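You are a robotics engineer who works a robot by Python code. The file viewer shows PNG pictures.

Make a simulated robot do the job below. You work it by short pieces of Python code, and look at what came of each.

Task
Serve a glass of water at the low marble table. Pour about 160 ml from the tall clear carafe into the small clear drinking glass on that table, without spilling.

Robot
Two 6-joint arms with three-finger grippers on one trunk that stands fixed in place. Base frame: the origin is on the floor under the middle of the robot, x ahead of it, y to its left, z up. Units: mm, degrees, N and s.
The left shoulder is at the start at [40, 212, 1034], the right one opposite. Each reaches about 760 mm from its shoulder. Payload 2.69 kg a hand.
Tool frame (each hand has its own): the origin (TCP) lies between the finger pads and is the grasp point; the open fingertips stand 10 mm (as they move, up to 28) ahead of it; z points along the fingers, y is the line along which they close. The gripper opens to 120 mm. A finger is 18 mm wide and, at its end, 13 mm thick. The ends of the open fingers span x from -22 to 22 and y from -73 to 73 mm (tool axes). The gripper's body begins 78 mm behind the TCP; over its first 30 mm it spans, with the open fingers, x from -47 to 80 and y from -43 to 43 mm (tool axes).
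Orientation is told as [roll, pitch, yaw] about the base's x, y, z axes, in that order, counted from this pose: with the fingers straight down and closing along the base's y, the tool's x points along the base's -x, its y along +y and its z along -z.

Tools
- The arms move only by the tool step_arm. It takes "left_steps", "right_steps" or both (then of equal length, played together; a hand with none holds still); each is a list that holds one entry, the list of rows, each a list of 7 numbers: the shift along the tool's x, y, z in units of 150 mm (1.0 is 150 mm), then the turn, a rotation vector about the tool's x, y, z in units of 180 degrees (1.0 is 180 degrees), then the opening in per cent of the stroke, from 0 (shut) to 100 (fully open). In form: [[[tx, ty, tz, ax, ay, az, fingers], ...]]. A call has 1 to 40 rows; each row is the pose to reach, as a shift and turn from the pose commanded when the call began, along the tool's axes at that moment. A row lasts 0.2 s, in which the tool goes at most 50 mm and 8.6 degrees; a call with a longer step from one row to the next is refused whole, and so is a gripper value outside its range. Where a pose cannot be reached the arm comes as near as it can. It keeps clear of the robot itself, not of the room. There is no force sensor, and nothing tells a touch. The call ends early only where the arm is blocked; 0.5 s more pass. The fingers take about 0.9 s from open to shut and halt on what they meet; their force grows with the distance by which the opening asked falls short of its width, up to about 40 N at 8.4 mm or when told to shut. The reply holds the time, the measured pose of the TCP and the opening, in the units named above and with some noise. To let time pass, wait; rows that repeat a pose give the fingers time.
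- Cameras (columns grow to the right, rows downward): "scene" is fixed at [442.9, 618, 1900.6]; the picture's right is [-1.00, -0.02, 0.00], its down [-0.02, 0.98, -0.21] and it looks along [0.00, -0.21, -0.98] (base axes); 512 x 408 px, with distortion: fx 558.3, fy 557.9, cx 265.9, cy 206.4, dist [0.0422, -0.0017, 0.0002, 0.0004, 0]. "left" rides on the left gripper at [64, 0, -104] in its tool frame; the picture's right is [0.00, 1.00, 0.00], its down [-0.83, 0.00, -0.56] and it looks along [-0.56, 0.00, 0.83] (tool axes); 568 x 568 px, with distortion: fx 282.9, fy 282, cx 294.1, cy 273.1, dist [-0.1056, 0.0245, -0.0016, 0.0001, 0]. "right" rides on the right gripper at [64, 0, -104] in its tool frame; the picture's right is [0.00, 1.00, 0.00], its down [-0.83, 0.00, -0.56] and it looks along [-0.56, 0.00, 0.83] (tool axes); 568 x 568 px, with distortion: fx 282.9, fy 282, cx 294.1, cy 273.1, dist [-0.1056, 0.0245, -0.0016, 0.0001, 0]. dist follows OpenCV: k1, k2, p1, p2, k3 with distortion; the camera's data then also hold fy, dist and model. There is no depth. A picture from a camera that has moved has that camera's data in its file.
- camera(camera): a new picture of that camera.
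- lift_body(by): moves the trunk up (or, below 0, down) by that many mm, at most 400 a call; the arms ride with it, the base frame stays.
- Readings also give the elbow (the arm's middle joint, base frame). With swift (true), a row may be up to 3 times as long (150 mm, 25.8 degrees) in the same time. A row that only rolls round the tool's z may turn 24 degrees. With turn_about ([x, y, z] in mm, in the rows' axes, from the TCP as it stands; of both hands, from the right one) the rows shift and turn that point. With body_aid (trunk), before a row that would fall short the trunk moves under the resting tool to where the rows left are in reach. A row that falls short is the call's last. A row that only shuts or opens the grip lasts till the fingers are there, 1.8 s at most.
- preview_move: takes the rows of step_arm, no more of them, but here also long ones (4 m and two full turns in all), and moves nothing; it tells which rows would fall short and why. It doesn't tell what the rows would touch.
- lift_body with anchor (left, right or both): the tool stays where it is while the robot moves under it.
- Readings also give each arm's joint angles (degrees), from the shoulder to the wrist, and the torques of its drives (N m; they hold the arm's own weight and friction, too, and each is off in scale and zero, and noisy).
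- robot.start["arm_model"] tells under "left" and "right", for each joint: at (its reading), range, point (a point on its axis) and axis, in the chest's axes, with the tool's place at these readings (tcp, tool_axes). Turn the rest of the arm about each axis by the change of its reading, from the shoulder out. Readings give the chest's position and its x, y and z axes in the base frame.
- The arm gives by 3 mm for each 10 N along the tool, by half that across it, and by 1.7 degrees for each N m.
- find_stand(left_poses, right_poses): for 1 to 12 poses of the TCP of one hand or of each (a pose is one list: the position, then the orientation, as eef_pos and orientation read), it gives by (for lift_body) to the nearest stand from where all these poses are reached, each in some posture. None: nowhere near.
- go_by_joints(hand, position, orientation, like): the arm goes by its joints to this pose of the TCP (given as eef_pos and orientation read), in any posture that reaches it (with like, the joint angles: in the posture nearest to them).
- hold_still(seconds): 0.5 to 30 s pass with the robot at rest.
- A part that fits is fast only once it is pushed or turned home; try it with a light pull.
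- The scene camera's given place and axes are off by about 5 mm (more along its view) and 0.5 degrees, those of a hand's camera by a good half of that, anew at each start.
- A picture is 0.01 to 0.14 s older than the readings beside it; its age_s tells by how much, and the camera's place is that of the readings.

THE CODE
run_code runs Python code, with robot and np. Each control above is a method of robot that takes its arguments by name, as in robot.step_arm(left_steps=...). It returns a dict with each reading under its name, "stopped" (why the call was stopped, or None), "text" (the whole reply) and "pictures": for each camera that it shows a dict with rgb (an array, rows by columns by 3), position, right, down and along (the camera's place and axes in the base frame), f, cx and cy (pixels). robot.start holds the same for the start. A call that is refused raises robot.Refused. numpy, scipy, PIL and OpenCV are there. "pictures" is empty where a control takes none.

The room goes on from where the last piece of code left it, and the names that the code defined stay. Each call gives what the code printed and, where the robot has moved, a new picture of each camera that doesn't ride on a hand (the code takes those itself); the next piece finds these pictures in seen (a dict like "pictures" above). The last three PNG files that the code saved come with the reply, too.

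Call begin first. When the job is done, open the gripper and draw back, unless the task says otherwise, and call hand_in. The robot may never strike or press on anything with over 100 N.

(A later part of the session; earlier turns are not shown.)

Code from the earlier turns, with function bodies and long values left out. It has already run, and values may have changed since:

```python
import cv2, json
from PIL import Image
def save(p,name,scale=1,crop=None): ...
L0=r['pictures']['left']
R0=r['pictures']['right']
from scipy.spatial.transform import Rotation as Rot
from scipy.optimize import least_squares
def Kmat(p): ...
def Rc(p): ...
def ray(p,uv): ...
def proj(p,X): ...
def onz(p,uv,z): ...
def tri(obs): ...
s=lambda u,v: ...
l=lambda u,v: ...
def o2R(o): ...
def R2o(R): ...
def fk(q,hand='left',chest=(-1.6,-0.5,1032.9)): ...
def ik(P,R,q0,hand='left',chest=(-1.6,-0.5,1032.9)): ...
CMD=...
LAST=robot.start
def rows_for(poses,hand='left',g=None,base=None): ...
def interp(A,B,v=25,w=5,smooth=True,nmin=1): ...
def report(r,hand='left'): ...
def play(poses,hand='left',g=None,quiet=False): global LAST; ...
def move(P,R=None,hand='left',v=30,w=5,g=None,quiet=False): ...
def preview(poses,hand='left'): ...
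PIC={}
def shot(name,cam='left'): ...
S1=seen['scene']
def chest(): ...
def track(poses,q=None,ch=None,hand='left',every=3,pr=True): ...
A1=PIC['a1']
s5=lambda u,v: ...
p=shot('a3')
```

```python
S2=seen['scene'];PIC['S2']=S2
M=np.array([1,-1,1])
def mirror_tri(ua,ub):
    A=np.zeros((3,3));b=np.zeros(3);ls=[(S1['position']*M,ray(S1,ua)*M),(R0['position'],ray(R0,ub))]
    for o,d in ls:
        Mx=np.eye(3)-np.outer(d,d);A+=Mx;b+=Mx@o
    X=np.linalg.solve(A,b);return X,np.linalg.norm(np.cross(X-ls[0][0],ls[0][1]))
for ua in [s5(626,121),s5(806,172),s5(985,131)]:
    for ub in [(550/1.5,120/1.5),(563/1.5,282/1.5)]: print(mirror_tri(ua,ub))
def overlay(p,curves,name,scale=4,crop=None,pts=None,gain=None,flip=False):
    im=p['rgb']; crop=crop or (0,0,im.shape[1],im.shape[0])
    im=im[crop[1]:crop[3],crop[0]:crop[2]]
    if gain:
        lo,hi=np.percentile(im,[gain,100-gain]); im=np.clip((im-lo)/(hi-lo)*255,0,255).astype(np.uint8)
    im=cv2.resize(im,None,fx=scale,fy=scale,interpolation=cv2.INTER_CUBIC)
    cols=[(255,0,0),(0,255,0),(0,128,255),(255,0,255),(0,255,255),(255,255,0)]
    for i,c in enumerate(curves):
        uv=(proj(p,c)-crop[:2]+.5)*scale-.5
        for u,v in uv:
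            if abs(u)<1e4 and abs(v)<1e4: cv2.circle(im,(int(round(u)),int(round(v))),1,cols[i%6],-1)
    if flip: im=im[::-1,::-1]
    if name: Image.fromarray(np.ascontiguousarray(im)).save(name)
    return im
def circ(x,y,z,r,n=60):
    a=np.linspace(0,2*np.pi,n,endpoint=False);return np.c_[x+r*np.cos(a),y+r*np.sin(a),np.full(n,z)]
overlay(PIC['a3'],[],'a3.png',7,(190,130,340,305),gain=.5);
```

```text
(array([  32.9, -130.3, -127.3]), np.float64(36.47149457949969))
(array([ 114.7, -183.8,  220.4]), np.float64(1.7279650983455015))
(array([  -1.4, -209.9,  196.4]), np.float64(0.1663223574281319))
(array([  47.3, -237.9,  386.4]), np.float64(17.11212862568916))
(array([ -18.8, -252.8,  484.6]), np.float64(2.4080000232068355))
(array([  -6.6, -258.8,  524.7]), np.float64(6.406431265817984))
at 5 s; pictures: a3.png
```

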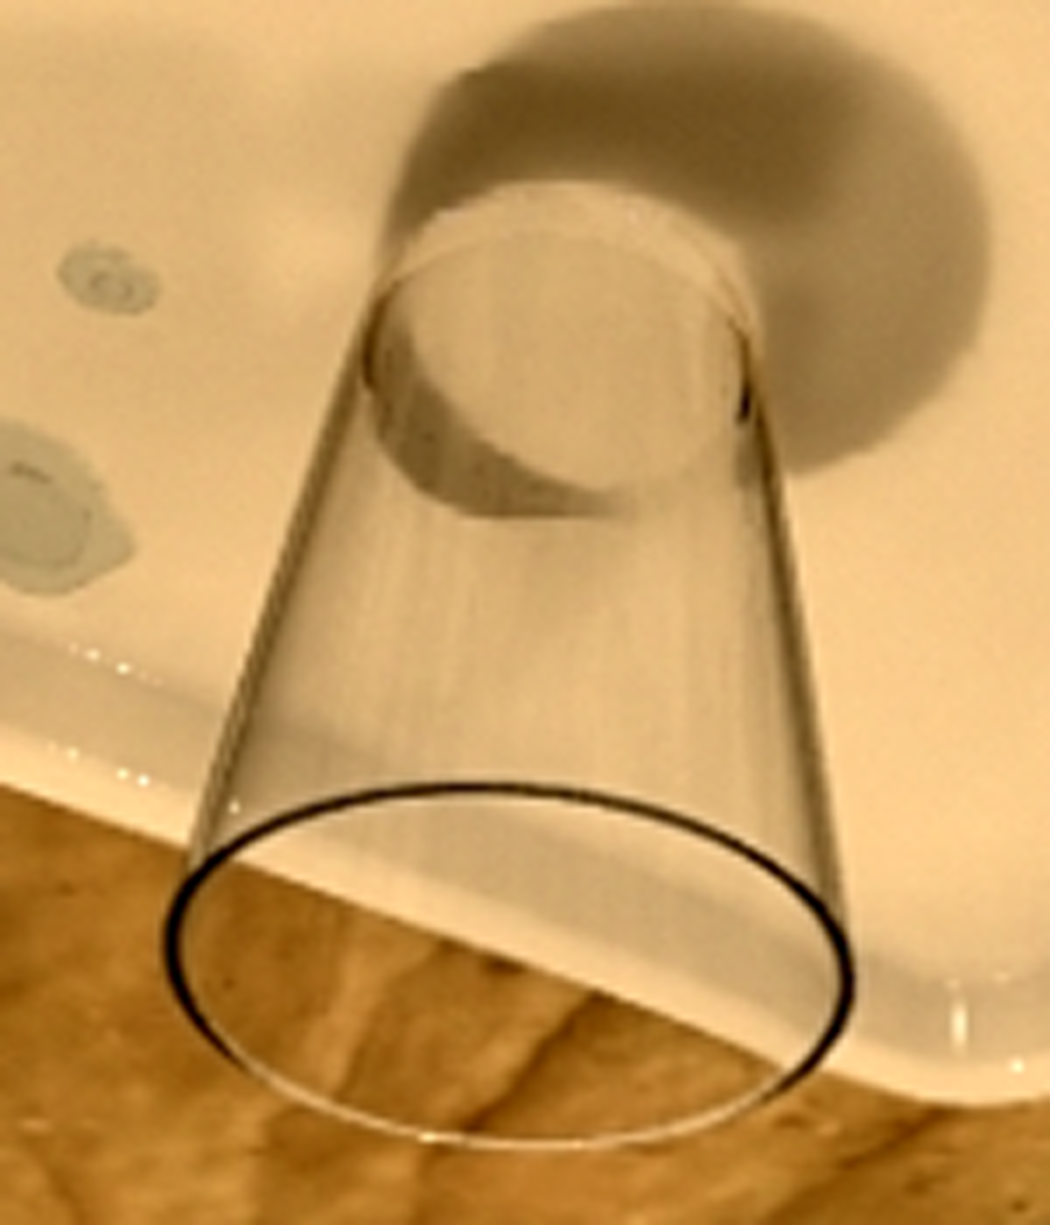

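```python
print('right');_=track(interp(CMD['right'],(np.array([45,-275,560]),CMD['right'][1])),hand='right',every=2)
preview(interp(CMD['right'],(np.array([45,-275,560]),CMD['right'][1])),'right')
print('left')
A=(np.array([345,600,600.]),o2R((0,-45,-15)))
_=track(interp(CMD['left'],A))
B=(np.array([345,600,500.]),o2R((0,-45,-15)))
_=track([B],ch=931)
```

```text
right
0 [  51.9 -269.4  477.5] [-51.6  10.9   0.  114.4   2.1 -57.2   6.2] e0.0 dq2 elb [-169.3 -267.5  830.6] wr [  29.6 -253.6  696.2]
2 [  48.7 -272.   515.8] [-56.4  14.1   0.  124.6   2.8 -62.6   9.4] e0.0 dq6 elb [-182.4 -283.8  850.7] wr [  26.4 -256.2  734.5]
4 [  45.5 -274.6  554.1] [-61.   18.5   0.  134.1   3.5 -67.5  13.9] e0.0 dq4 elb [-190.7 -305.3  872.3] wr [  23.2 -258.8  772.8]
5 [  45. -275.  560.] [-61.7  19.3   0.  135.6   3.6 -68.2  14.7] e0.0 dq1 elb [-191.5 -309.3  875.8] wr [  22.7 -259.2  778.7]
every row is in reach
left
0 [368.8 590.5 585.7] [ 17.7  52.2   0.   36.8  75.5 -58.8 -61.4] e0.0 dq2 elb [119.8 443.5 868.5] wr [273.6 607.8 783.8]
3 [354.7 596.1 594.2] [  9.4  55.2   0.   34.6 100.5 -54.8 -79.4] e0.0 dq10 elb [ 93.7 452.5 870.7] wr [224.9 626.8 769.6]
6 [345. 600. 600.] [ 12.   54.8   0.   22.9 114.1 -59.5 -97.6] e0.0 dq3 elb [101.1 451.5 871.9] wr [194.4 640.3 755.8]
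0 [345. 600. 500.] [ 13.   54.7   0.   21.7 113.6 -60.  -98.1] e0.0 dq40 elb [103.3 450.7 772.4] wr [194.4 640.3 655.8]
at 5 s; pictures: scene
```

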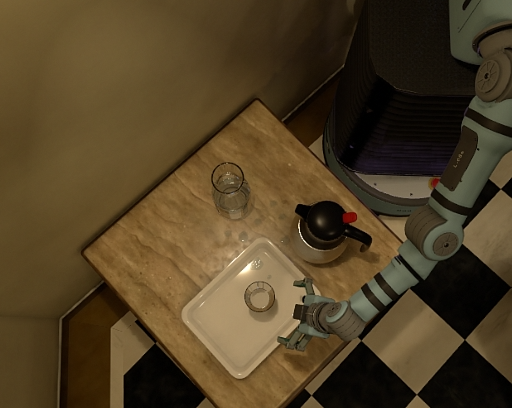

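```python
move((45,-275,560),hand='right')
move((348,598,598),(0,-45,-15)); p=shot('a4')
def lift(by,anchor=None):
    global LAST
    z0=LAST['chest position'][2]
    r=robot.lift_body(by=by) if anchor is None else robot.lift_body(by=by,anchor=anchor)
    LAST=r;dz=r['chest position'][2]-z0
    for h in ('left','right'):
        if anchor not in (h,'both'): CMD[h][0]=CMD[h][0]+[0,0,by if abs(dz-by)<3 else dz]
    report(r);print(r['right_eef_pos'],r['trunk travel left (down, up)'])
lift(-100); p=shot('a5'); save(p,'a5.png',1.7)
```

```text
t 6.6 stop None pos [42.2, -272.6, 560.5] ori [-4.2, -5.6, 1.8] gap 120.1 q [-62.1, 18.5, 0.0, 135.3, 3.1, -67.6, 14.2] elbow [-192.0, -305.7, 876.7] chest 1031.2
t 8.5 stop None pos [347.4, 599.3, 596.8] ori [0.3, -44.9, -15.5] gap 120.1 q [19.7, 53.3, 0.0, 12.6, 110.4, -62.2, -103.7] elbow [125.9, 447.9, 877.0] chest 1033.7
t 10.2 stop None pos [348.1, 598.6, 494.3] ori [0.4, -44.8, -15.5] gap 120.1 q [20.3, 53.2, 0.0, 11.9, 110.0, -62.2, -104.0] elbow [125.9, 447.6, 777.8] chest 933.7
[41.9, -274.3, 459.2] [-60.0, 438.0]
at 10 s; pictures: scene, a5.png
```

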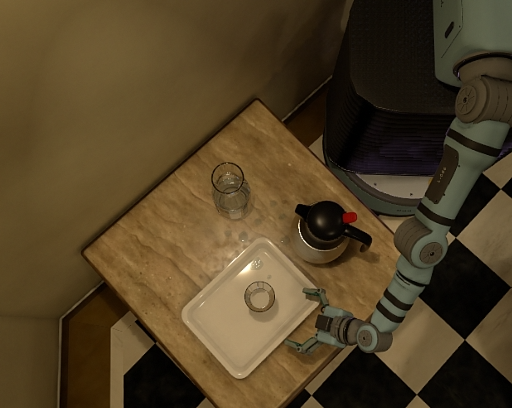

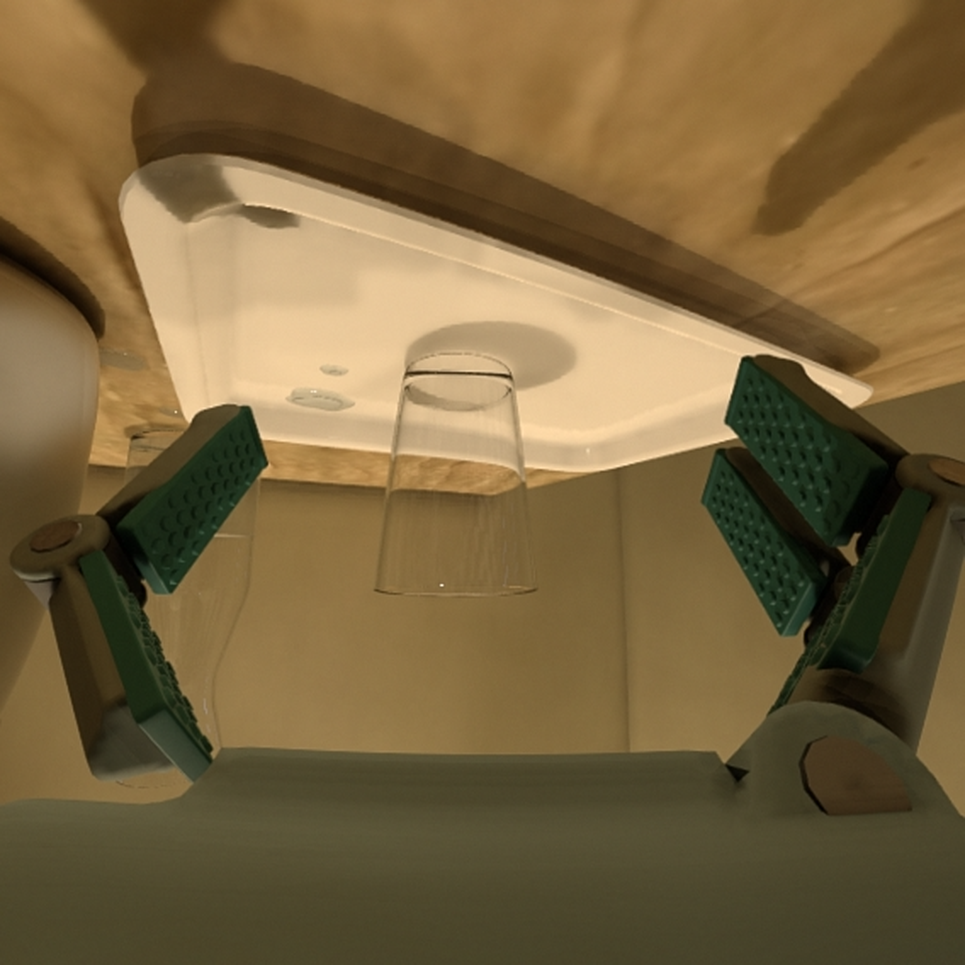

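```python
def shotavg(name,n=4,cam='left'):
    ps=[robot.camera(camera=cam) for i in range(n)]
    p=dict(ps[0]['pictures'][cam]); 
    p['rgb']=np.mean([x['pictures'][cam]['rgb'] for x in ps],0).round().astype(np.uint8)
    allp=np.array([x['pictures'][cam]['position'] for x in ps])
    p['position']=allp.mean(0)
    Rm=Rot.from_matrix([Rc(x['pictures'][cam]) for x in ps]).mean().as_matrix()
    p['right'],p['down'],p['along']=Rm.T
    p['tcp']=np.mean([x['left_eef_pos'] for x in ps],0)
    p['Rt']=Rot.from_matrix([o2R(x['left_orientation']) for x in ps]).mean().as_matrix()
    p['sd']=allp.std(0); p['rd']={k:v for k,v in ps[-1].items() if k not in('pictures','text')}
    PIC[name]=p;return p
p=shotavg('a5',6);print(p['position'],p['sd'],p['tcp'],R2o(p['Rt']))
overlay(p,[],'a5.png',7,(200,195,340,365),gain=.3);
overlay(PIC['a4'],[],'a4.png',7,(200,250,340,420),gain=.3);
```

```text
Traceback (most recent call last):
  File "code12", line 14, in <module>
    p=shotavg('a5',6);print(p['position'],p['sd'],p['tcp'],R2o(p['Rt']))
  File "code12", line 10, in shotavg
    p['tcp']=np.mean([x['left_eef_pos'] for x in ps],0)
                      ~^^^^^^^^^^^^^^^^
KeyError: 'left_eef_pos'
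at 10 s; pictures: none, as the robot has not moved
```

```python
def shotavg(name,n=4,cam='left'):
    ps=[robot.camera(camera=cam) for i in range(n)]
    p=dict(ps[0]['pictures'][cam]); 
    p['rgb']=np.mean([x['pictures'][cam]['rgb'] for x in ps],0).round().astype(np.uint8)
    allp=np.array([x['pictures'][cam]['position'] for x in ps])
    p['position']=allp.mean(0)
    Rm=Rot.from_matrix([Rc(x['pictures'][cam]) for x in ps]).mean().as_matrix()
    p['right'],p['down'],p['along']=Rm.T
    p['sd']=allp.std(0); p['rd']={k:v for k,v in LAST.items() if k not in('pictures','text')}
    PIC[name]=p;return p
p=shotavg('a5',6);print(p['position'],p['sd'])
overlay(p,[],'a5.png',7,(200,195,340,365),gain=.3);
overlay(PIC['a4'],[],'a4.png',7,(200,230,340,400),gain=.3);
```

```text
[233.9 629.2 525.4] [0. 0. 0.]
at 10 s; pictures: a5.png, a4.png
```

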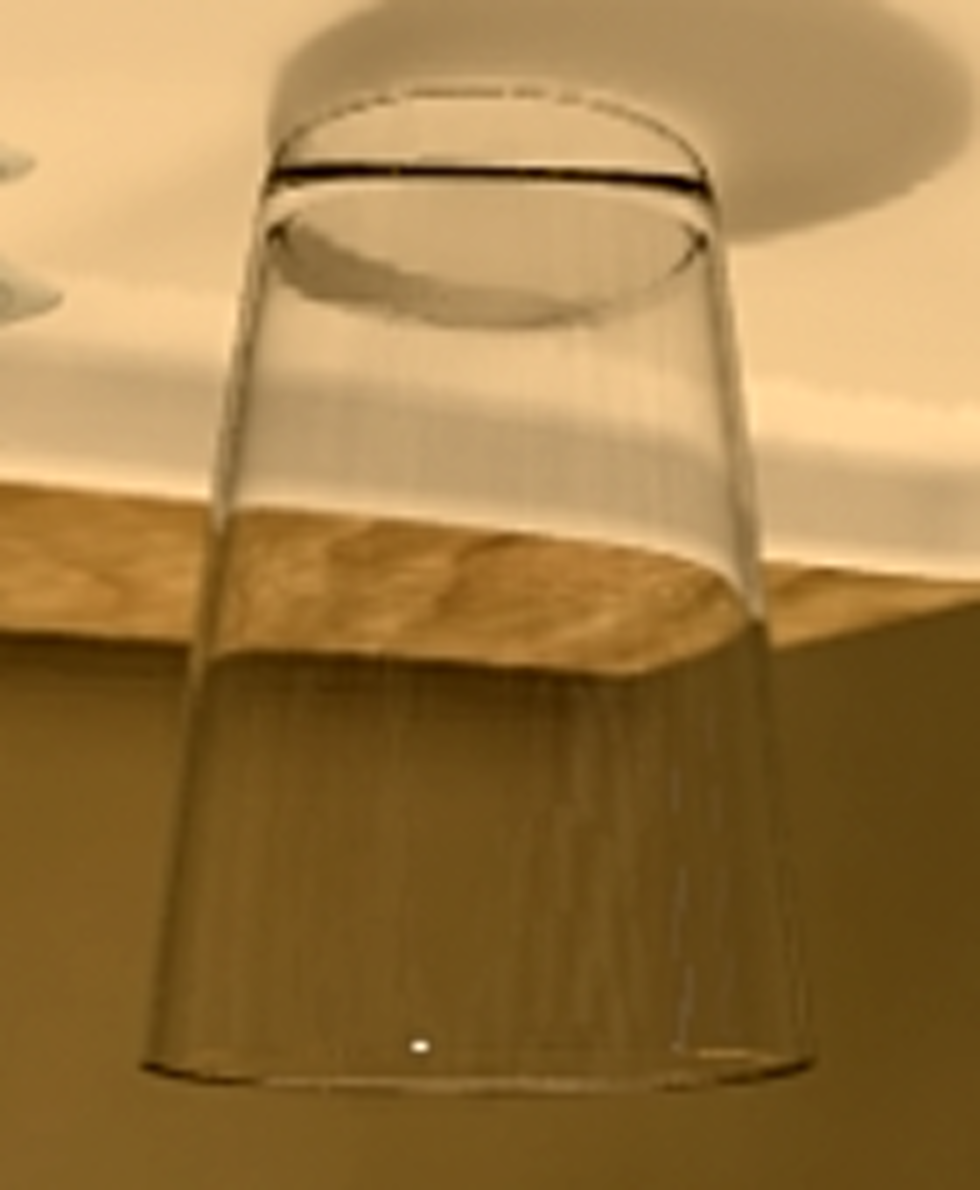

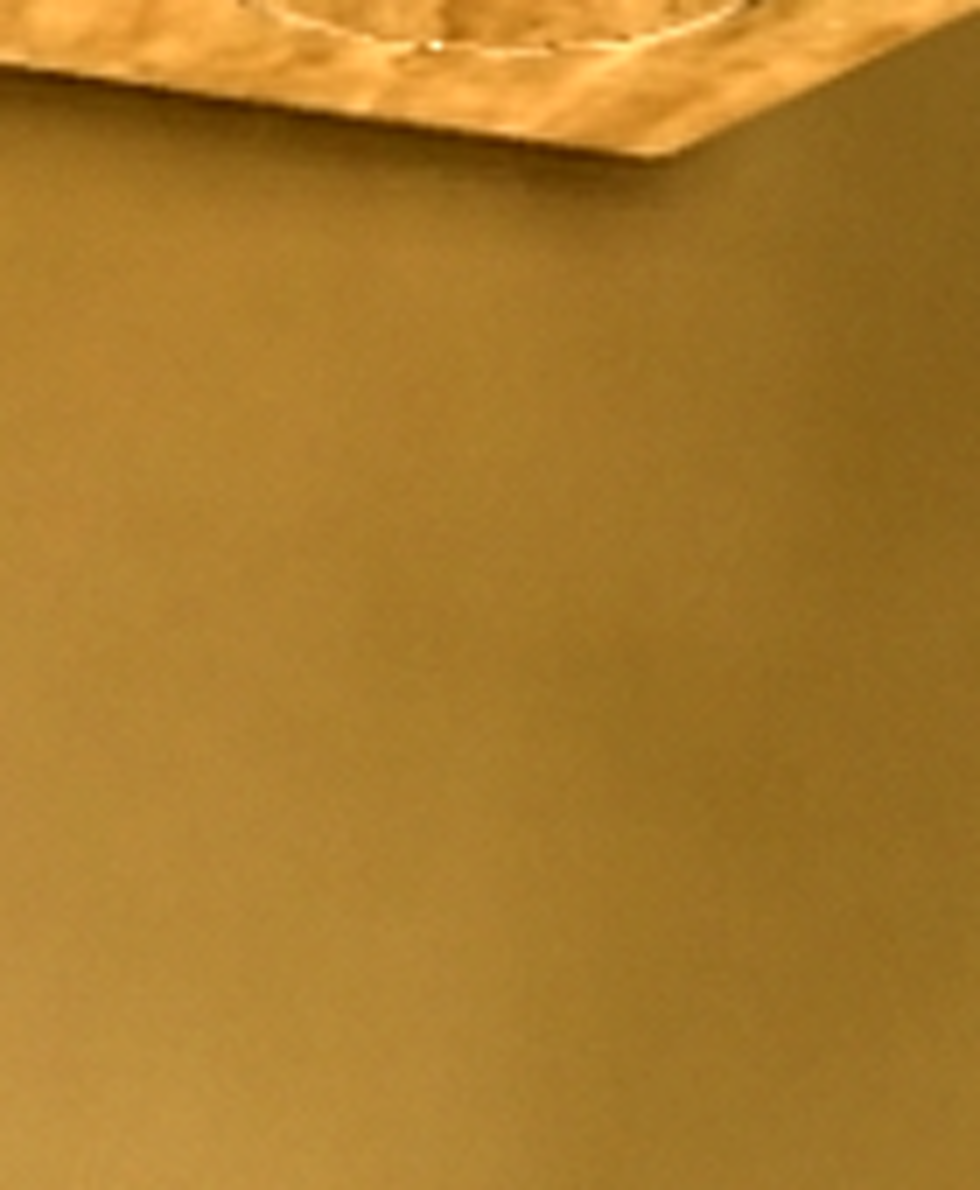

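```python
from scipy.ndimage import map_coordinates, gaussian_filter
def ridge(p,C,half=3,thr=12,n=90):
    g=p['rgb'].astype(float).mean(2); uv=proj(p,circ(*C,n=n)); t=np.roll(uv,-1,0)-np.roll(uv,1,0); t/=np.linalg.norm(t,axis=1)[:,None]; nn=np.c_[t[:,1],-t[:,0]]
    ss=np.arange(-half,half+.01,.1);out=[]
    for a,b in zip(uv,nn):
        f=lambda o:map_coordinates(g,[a[1]+b[1]*(ss+o),a[0]+b[0]*(ss+o)],order=3,mode='nearest',prefilter=False)
        c=np.minimum(f(-2),f(2))-f(0); k=c.argmax()
        if c[k]>thr and 0<k<len(ss)-1: out.append(a+b*ss[k])
    return np.array(out).reshape(-1,2)
def cdist(p,C,pts):
    uv=proj(p,circ(*C,n=180)); d=np.linalg.norm(pts[:,None]-uv[None],axis=2);k=d.argmin(1)
    t=uv[(k+1)%180]-uv[k-1];t/=np.linalg.norm(t,axis=1)[:,None];e=pts-uv[k]
    return e[:,0]*t[:,1]-e[:,1]*t[:,0]
z7=lambda u,v,x0,y0,sc=7:(x0+(u+.5)/sc-.5,y0+(v+.5)/sc-.5)
man={'a3':[z7(*a,190,130) for a in [(172,930),(480,789),(846,985),(560,1143),(240,1064),(780,1092),(280,825),(720,840)]],
     'a2':[l(*a) for a in [(394,400),(450,356),(506,402),(452,447)]],
     'a1':[l(*a) for a in [(504,388),(550,349),(595,388),(549,428)]],
     'L0':[z7(*a,150,200,4) for a in [(874,215),(1000,112),(1075,185),(955,286)]],
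     'a5':[z7(*a,200,195) for a in [(143,1064),(814,1060),(480,1090),(250,1083),(720,1081)]]}
f=lambda C:np.concatenate([cdist(PIC[k],C,np.array(v)) for k,v in man.items()])
C=least_squares(f,[455,553,520,36]).x;print(C,f(C))
GR_OBS={}
for k in ['L0','a1','a2','a3','a4','S2']:
    GR_OBS[k]=ridge(PIC[k],C,4,8); e=cdist(PIC[k],C,GR_OBS[k]); print(k,len(e),e.std())
overlay(PIC['a4'],[circ(*C)],'a4.png',6,(200,90,340,260),gain=.3);
```

```text
[446.6 548.7 538.2  36.7] [-0.9 -0.4  1.3  1.  -0.2  0.5 -0.7  0.1  1.5  0.7 -0.9 -0.7 -0.1  0.5  0.2 -0.1  0.2  0.8 -0.2 -0.1  0.2  1.3  0.6  0.1  0.6]
L0 90 0.31551642868336577
a1 90 0.3468891722892069
a2 90 0.9275109312600887
a3 72 1.3126513375072932
a4 58 2.730303296357161
S2 44 2.357347402619026
at 10 s; pictures: a4.png
```

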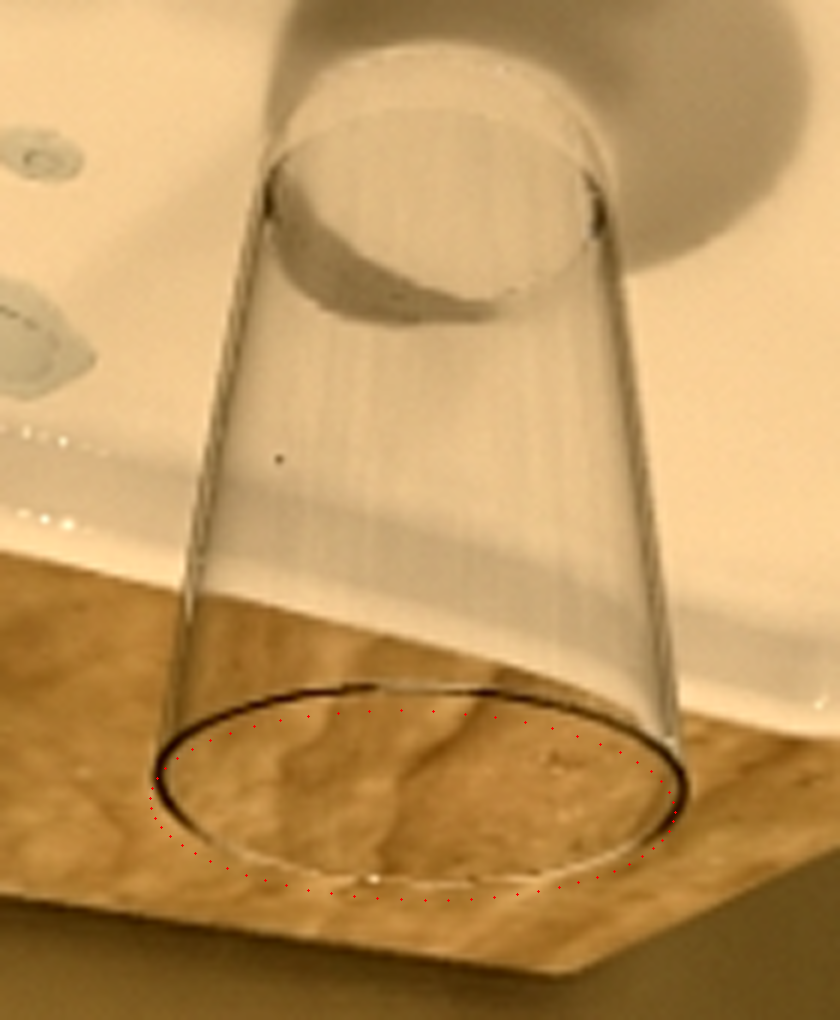

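```python
A=(CMD['left'][0]+[0,0,300],CMD['left'][1])
W=[(np.array([380,480,800.]),o2R((0,-45,0))),(np.array([400,220,830.]),o2R((0,-55,22)))]
ps=interp(A,W[0])+interp(W[0],W[1])
o=track(ps,ch=1233.7)
print()
for z,ch in [(600,1003),(520,923),(500,873)]:
    _=track([(np.array([400,220,z]),o2R((0,-55,22)))],q=o[-1][0],ch=ch)
```

```text
0 [349.2 593.5 798.1] [  9.3  54.3   0.   27.3 114.7 -56.7 -94.7] e0.0 dq15 elb [  93.2  449.6 1069.6] wr [198.2 632.3 953.9]
3 [364. 539. 799.] [-14.2  56.7   0.   65.8 108.7 -30.5 -62.1] e0.0 dq14 elb [  25.7  456.4 1070.9] wr [209.4 559.3 954.8]
6 [378.8 484.5 799.9] [-18.4  53.2   0.   84.6  63.9 -23.8 -12. ] e0.0 dq12 elb [   9.1  446.  1058.3] wr [222.9 486.1 955.7]
9 [380.7 471.2 801. ] [-18.9  51.8   0.   88.3  53.3 -24.7  -1.4] e0.0 dq5 elb [   5.7  441.7 1053.3] wr [223.9 469.1 955.9]
12 [384.  428.3 806. ] [-19.8  45.8   0.   98.7  28.1 -30.9  20.8] e0.0 dq9 elb [  -4.8  421.4 1031.9] wr [223.3 415.3 956.3]
15 [389.1 362.  813.6] [-17.9  30.2   0.  109.6   6.3 -43.7  29.2] e0.0 dq7 elb [-13.2 358.9 984.2] wr [224.1 331.8 956.6]
18 [394.5 292.1 821.7] [-15.6   8.4   0.  114.7 -12.2 -50.1  25.3] e0.0 dq7 elb [-12.9 254.3 947. ] wr [227.1 243.5 956.6]
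21 [398.5 239.5 827.8] [-14.9  -9.    0.  114.  -27.4 -47.3  22.7] e0.0 dq5 elb [ -9.2 165.7 946.8] wr [230.8 177.  956.4]
24 [400. 220. 830.] [-14.8 -15.1   0.  112.7 -33.6 -44.8  23.1] e0.0 dq1 elb [ -7.3 134.9 953.1] wr [232.5 152.4 956.4]

0 [400 220 600] [-14.8 -15.2   0.  112.9 -33.5 -45.   22.9] e0.0 dq0 elb [ -7.2 134.7 722.5] wr [232.5 152.4 726.4]
0 [400 220 520] [-14.8 -15.2   0.  112.9 -33.5 -45.   22.9] e0.0 dq0 elb [ -7.2 134.7 642.5] wr [232.5 152.4 646.4]
0 [400 220 500] [-14.4 -17.2   0.  119.4 -31.4 -50.5  17. ] e0.0 dq7 elb [ -4.2 124.7 594.9] wr [232.5 152.4 626.4]
at 10 s; pictures: none, as the robot has not moved
```

```python
lift(300)
W=[(np.array([380,480,800.]),o2R((0,-45,0))),(np.array([410,245,830.]),o2R((0,-50,12)))]
ps=interp(CMD['left'],W[0])+interp(W[0],W[1])
preview(ps)
```

```text
t 14.0 stop None pos [348.2, 599.1, 794.0] ori [0.0, -44.9, -15.4] gap 120.1 q [20.4, 53.4, 0.0, 11.9, 109.8, -62.6, -103.8] elbow [125.4, 447.1, 1077.4] chest 1230.8
[42.9, -271.8, 758.3] [-360.0, 138.0]
every row is in reach
at 14 s; pictures: scene
```

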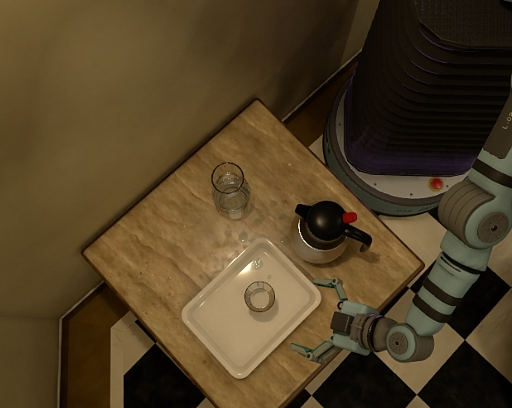

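```python
def sync(hand='left',n=3):
    global LAST
    rs=[robot.hold_still(seconds=.5) for i in range(n)];LAST=rs[-1]
    P=np.mean([r[hand+'_eef_pos'] for r in rs],0);R=Rot.from_matrix([o2R(r[hand+'_orientation']) for r in rs]).mean().as_matrix()
    print('sync d',P-CMD[hand][0],np.degrees(Rot.from_matrix(R@CMD[hand][1].T).as_rotvec()),'sd',np.std([r[hand+'_eef_pos'] for r in rs],0))
    CMD[hand]=[P,R]
sync()
move(*W[0]);p=shot('b1')
move(*W[1]);p=shot('b2');save(p,'b2.png',1.7)
```

```text
sync d [-0.2  1.1 -3.9] [ 0.1  0.1 -0.4] sd [0.3 0.1 0.3]
t 17.2 stop None pos [381.2, 480.2, 799.6] ori [0.1, -45.1, 0.2] gap 120.1 q [-18.7, 52.8, 0.0, 86.6, 58.2, -24.3, -5.9] elbow [10.0, 444.2, 1056.8] chest 1231.0
t 20.2 stop None pos [410.6, 243.1, 831.9] ori [0.2, -50.0, 12.1] gap 120.1 q [-11.6, -1.1, 0.0, 116.6, -12.0, -56.1, 13.6] elbow [8.7, 203.6, 937.4] chest 1231.0
at 20 s; pictures: scene, b2.png
```

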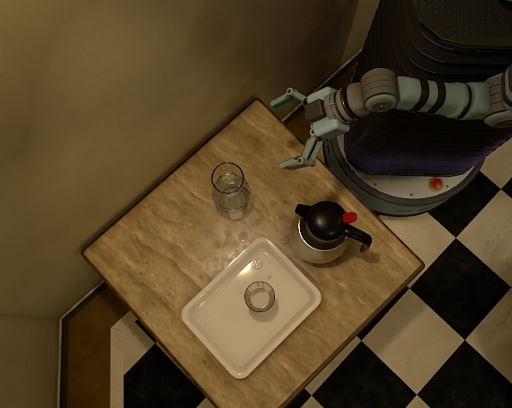

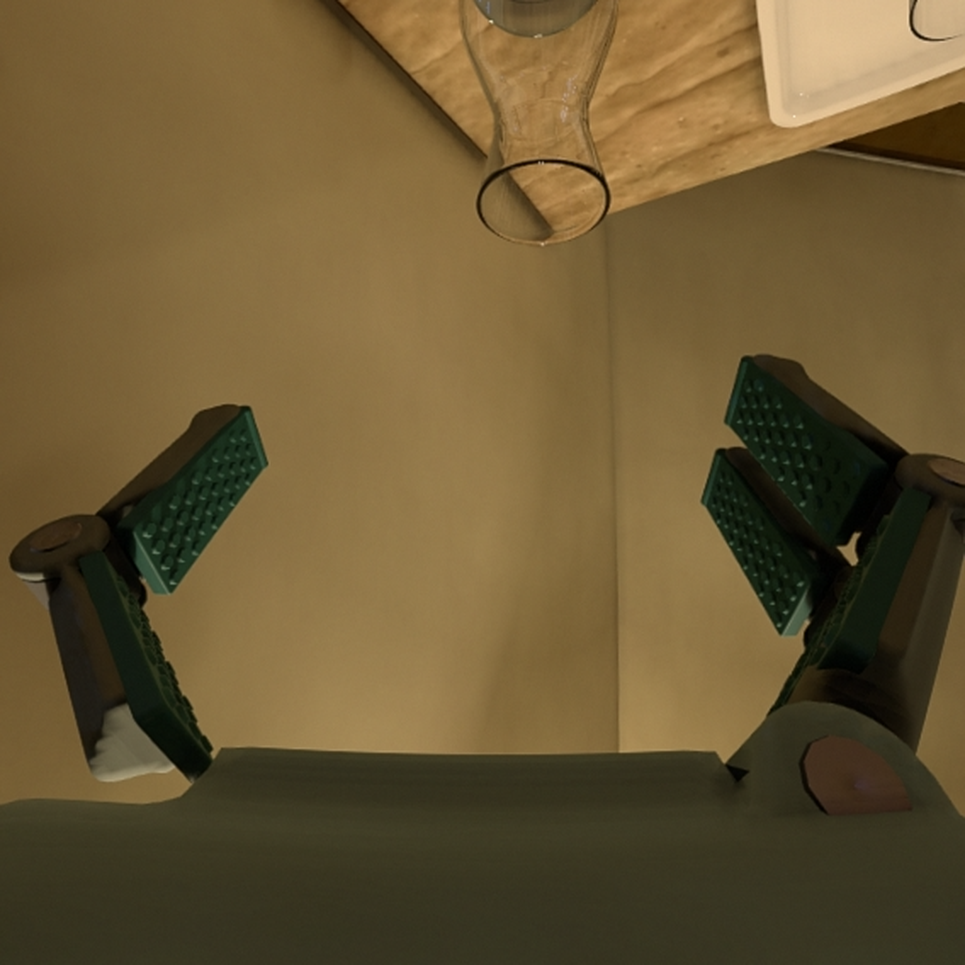

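```python
move((408,228,830),(0,-52,12))
lift(-100);p=shot('b3');save(p,'b3.png',1.7)
play([tuple(CMD['left'])],g=45)
lift(-130)
play([tuple(CMD['left'])],g=100)
p=shotavg('b4');save(p,'b4.png',1.7)
```

```text
t 20.9 stop None pos [408.1, 226.6, 832.1] ori [0.2, -51.8, 12.0] gap 120.1 q [-13.3, -6.0, 0.0, 116.3, -15.7, -51.7, 11.8] elbow [-0.2, 179.1, 940.6] chest 1231.0
t 22.6 stop None pos [408.2, 228.4, 732.8] ori [0.2, -52.0, 11.9] gap 120.1 q [-13.3, -5.8, 0.0, 115.6, -15.6, -51.0, 12.1] elbow [-2.1, 183.8, 845.4] chest 1135.3
[42.9, -274.4, 660.9] [-260.0, 238.0]
t 23.6 stop None pos [408.1, 228.4, 732.9] ori [0.3, -51.8, 12.0] gap 53.6 q [-13.3, -5.8, 0.0, 115.6, -15.6, -51.1, 12.1] elbow [-0.9, 184.8, 845.1] chest 1135.3
t 25.0 stop None pos [409.6, 226.6, 667.1] ori [0.2, -52.1, 12.0] gap 53.6 q [-13.2, -5.8, 0.0, 116.2, -15.4, -51.7, 11.9] elbow [2.4, 182.1, 777.6] chest 1066.2
[43.3, -273.6, 594.3] [-192.0, 305.0]
t 25.8 stop None pos [408.6, 226.7, 665.3] ori [0.2, -52.1, 12.0] gap 120.1 q [-13.2, -5.8, 0.0, 116.0, -15.5, -51.5, 11.9] elbow [-0.8, 185.0, 773.9] chest 1066.3
at 26 s; pictures: scene, b3.png, b4.png
```

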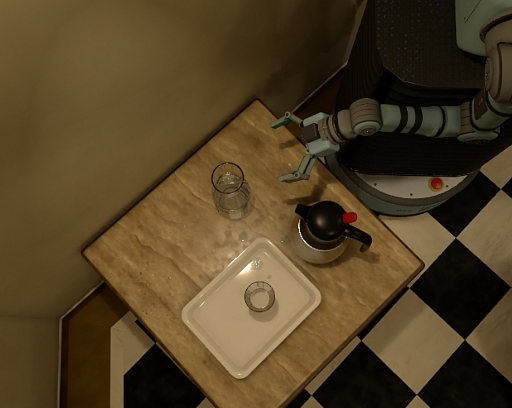

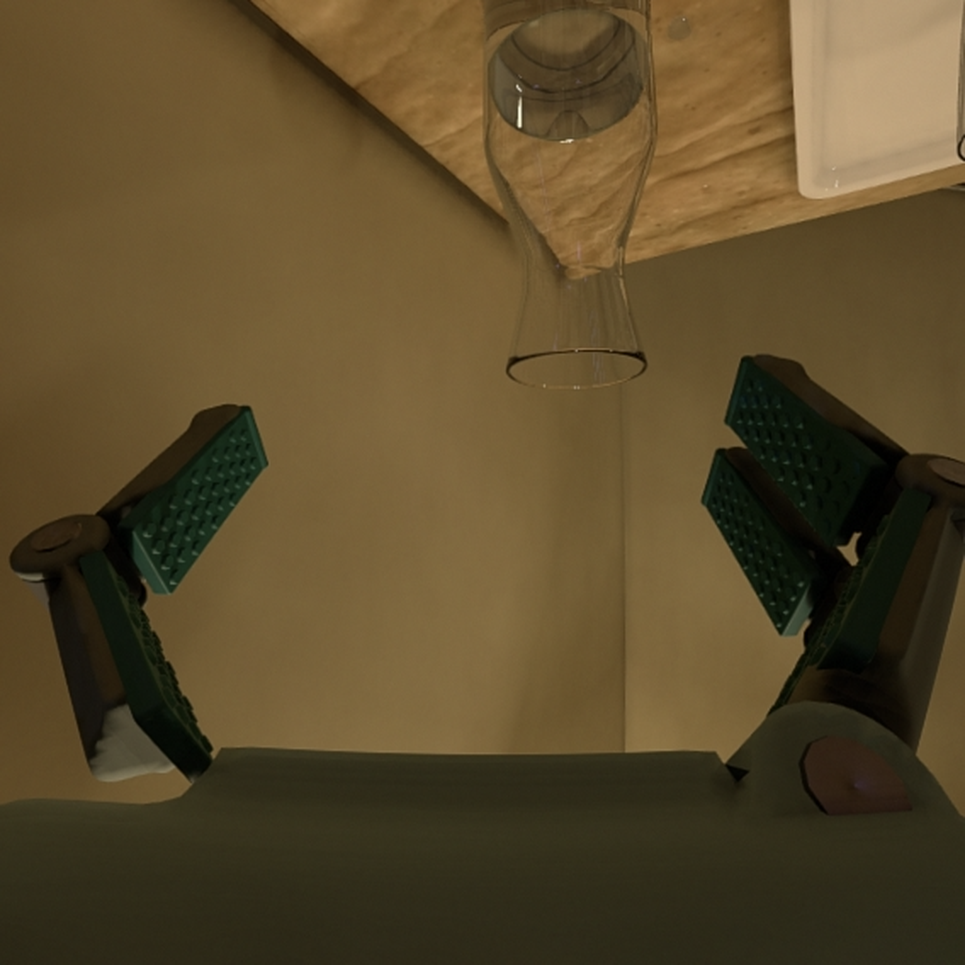

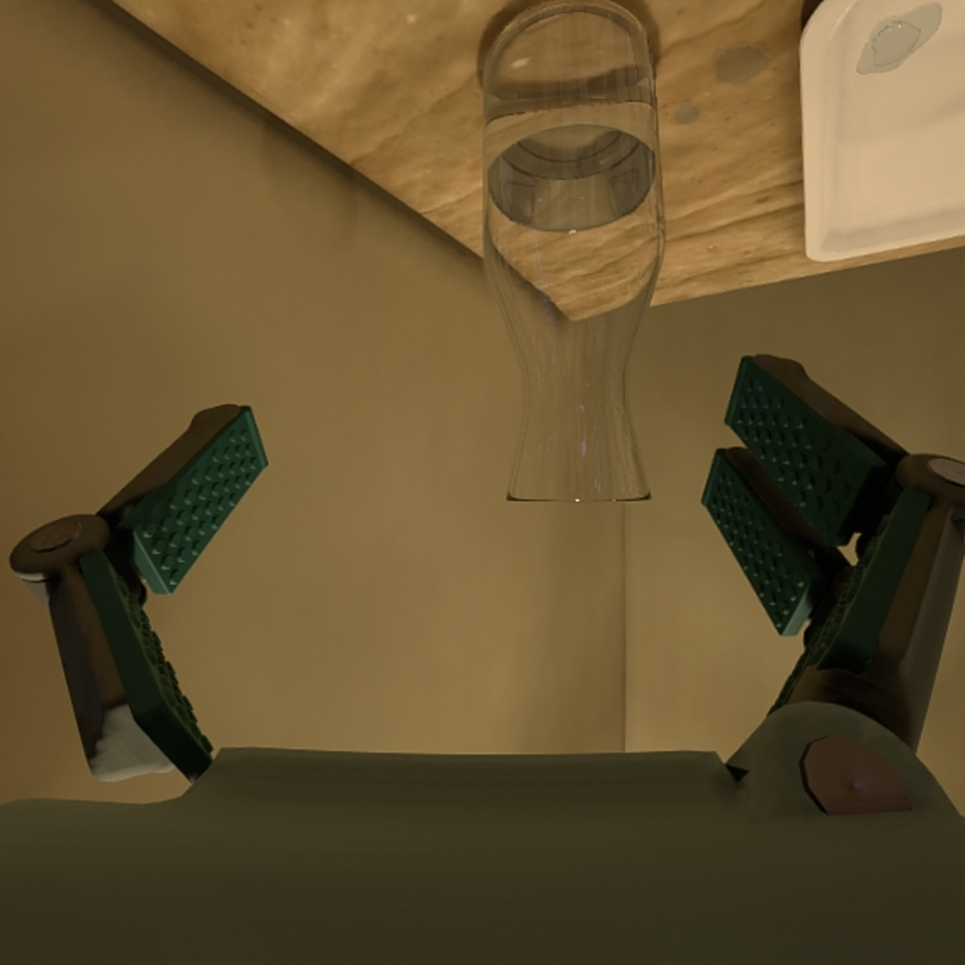

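```python
play([tuple(CMD['left'])],g=45)
sync(n=2)
T=(np.array([420,242,665.]),o2R((0,-54,5)))
_=track(interp(CMD['left'],T));preview(interp(CMD['left'],T))
move(*T)
lift(-80);print(LAST['text'])
```

```text
t 26.7 stop None pos [408.7, 226.6, 665.4] ori [0.3, -52.1, 12.0] gap 54.2 q [-13.2, -5.8, 0.0, 116.0, -15.5, -51.5, 11.9] elbow [2.3, 178.4, 776.5] chest 1066.3
sync d [ 0.7 -1.4  0.1] [ 0.2 -0.1  0.2] sd [0. 0. 0.]
0 [411.5 230.4 665.2] [-13.   -3.2   0.  115.4 -12.5 -50.5  11.4] e0.0 dq3 elb [  0.1 194.2 775. ] wr [239.4 198.7 799.1]
2 [420. 242. 665.] [-12.5   4.1   0.  113.8  -3.3 -47.7   8.9] e0.0 dq3 elb [  2.7 231.5 774.9] wr [242.3 226.5 794.5]
every row is in reach
t 28.6 stop None pos [419.3, 242.7, 664.6] ori [0.0, -53.7, 4.9] gap 54.2 q [-12.8, 4.1, 0.0, 114.3, -3.1, -48.1, 8.7] elbow [2.2, 230.8, 776.2] chest 1066.3
t 30.2 stop None pos [418.1, 242.8, 584.9] ori [0.0, -53.8, 5.0] gap 54.2 q [-12.7, 4.1, 0.0, 114.5, -3.1, -48.3, 8.8] elbow [3.8, 232.2, 693.2] chest 986.7
[43.2, -274.3, 513.8] [-112.0, 385.0]
time_s: 30.2
left_eef_pos: [418.1, 242.8, 584.9]
left_orientation: [0.0, -53.8, 5.0]
left_finger_gap: 54.2
left_joint angles: [-12.7, 4.1, 0.0, 114.5, -3.1, -48.3, 8.8]
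left_joint torques: [3.35, -1.01, -1.58, 6.96, -0.1, 1.74, 0.22]
left_elbow: [3.8, 232.2, 693.2]
right_eef_pos: [43.2, -274.3, 513.8]
right_orientation: [-4.4, -5.5, 1.9]
right_finger_gap: 120.1
right_joint angles: [-62.1, 18.5, 0.0, 135.2, 3.1, -67.5, 14.2]
right_joint torques: [-4.48, 1.43, 0.2, 4.16, -0.05, 0.1, -0.02]
right_elbow: [-191.7, -306.7, 832.4]
trunk travel left (down, up): [-112.0, 385.0]
chest position: [-0.6, 1.1, 986.7]
chest axes: [[1.0, 0.0, 0.0], [0.0, 1.0, 0.0], [0.0, 0.0, 1.0]]
at 30 s; pictures: scene
```

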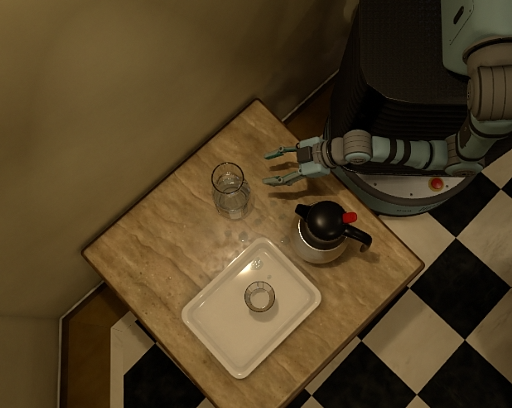

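```python
play([tuple(CMD['left'])],g=100)
p=shotavg('b5');save(p,'b5.png',1.7)
lift(-65)
p=shotavg('b6');save(p,'b6.png',1.7)
```

```text
t 30.9 stop None pos [419.9, 242.6, 584.2] ori [0.0, -53.8, 5.0] gap 120.2 q [-12.7, 4.1, 0.0, 114.3, -3.2, -48.1, 8.8] elbow [3.8, 232.2, 693.2] chest 986.7
t 32.3 stop None pos [418.2, 243.3, 519.8] ori [0.0, -53.8, 5.0] gap 120.2 q [-12.7, 4.1, 0.0, 114.5, -3.2, -48.3, 8.8] elbow [0.6, 233.2, 629.9] chest 919.3
[42.8, -274.8, 447.2] [-47.0, 450.0]
at 32 s; pictures: scene, b5.png, b6.png
```

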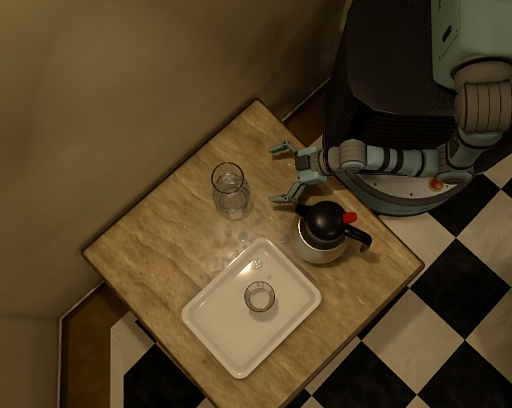

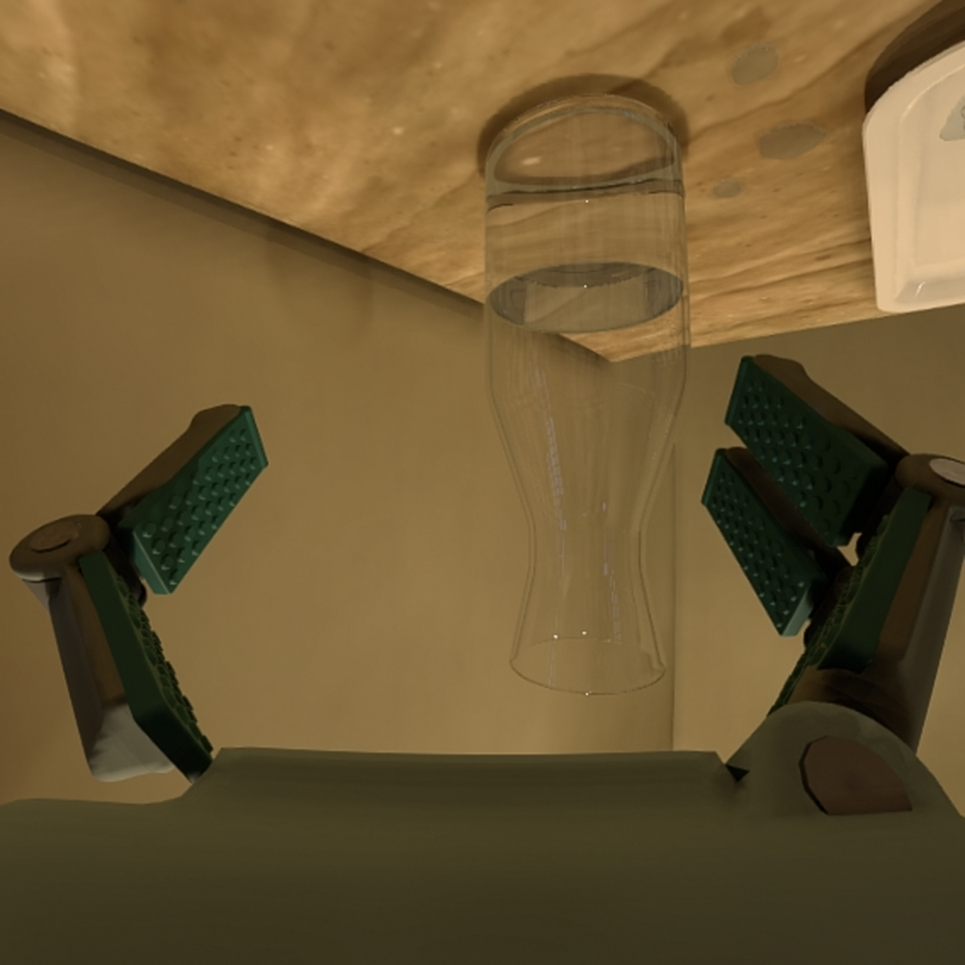

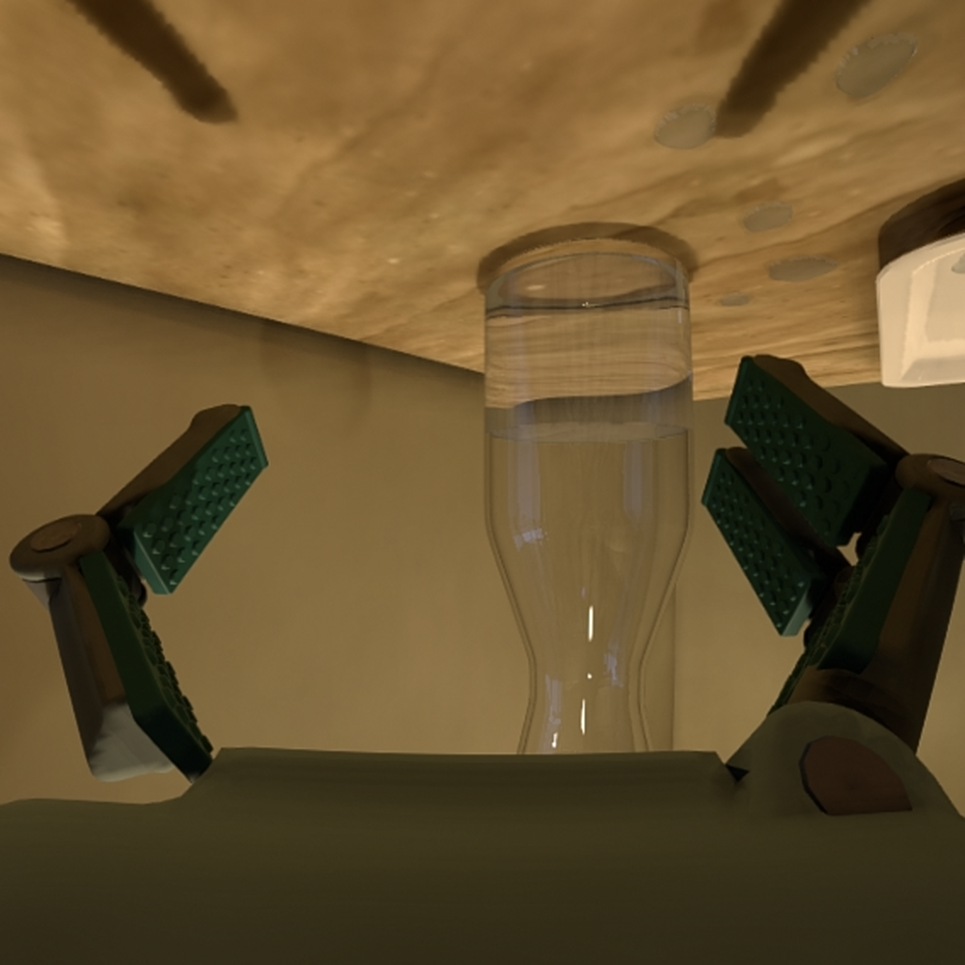

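```python
XS=np.arange(0,960,1.);YS=np.arange(-40,900,1.)
GX,GY=np.meshgrid(XS,YS)
def ortho(p,z):
    X=np.c_[GX.ravel(),GY.ravel(),np.full(GX.size,z)]
    c=(X-p['position'])@Rc(p); x=c[:,0]/c[:,2];y=c[:,1]/c[:,2];r2=x*x+y*y;k1,k2,p1,p2,_=p['dist']
    d=1+k1*r2+k2*r2*r2
    u=(x*d+2*p1*x*y+p2*(r2+2*x*x))*p['f']+p['cx'];v=(y*d+p1*(r2+2*y*y)+2*p2*x*y)*p['fy']+p['cy']
    bad=(c[:,2]<10)|(r2>3);u[bad]=-9;v[bad]=-9
    return cv2.remap(p['rgb'],u.reshape(GX.shape).astype('f'),v.reshape(GX.shape).astype('f'),cv2.INTER_CUBIC)
ks=['S2','L0','a1','a2','a3','a4','b1','b3','b4','b5','b6','a5']
O={k:ortho(PIC[k],425) for k in ks}
t=np.vstack([np.hstack([cv2.resize(O[k],None,fx=.45,fy=.45,interpolation=cv2.INTER_AREA) for k in ks[i:i+4]]) for i in (0,4,8)])
Image.fromarray(t).save('o.png')
```

```text
at 32 s; pictures: o.png
```

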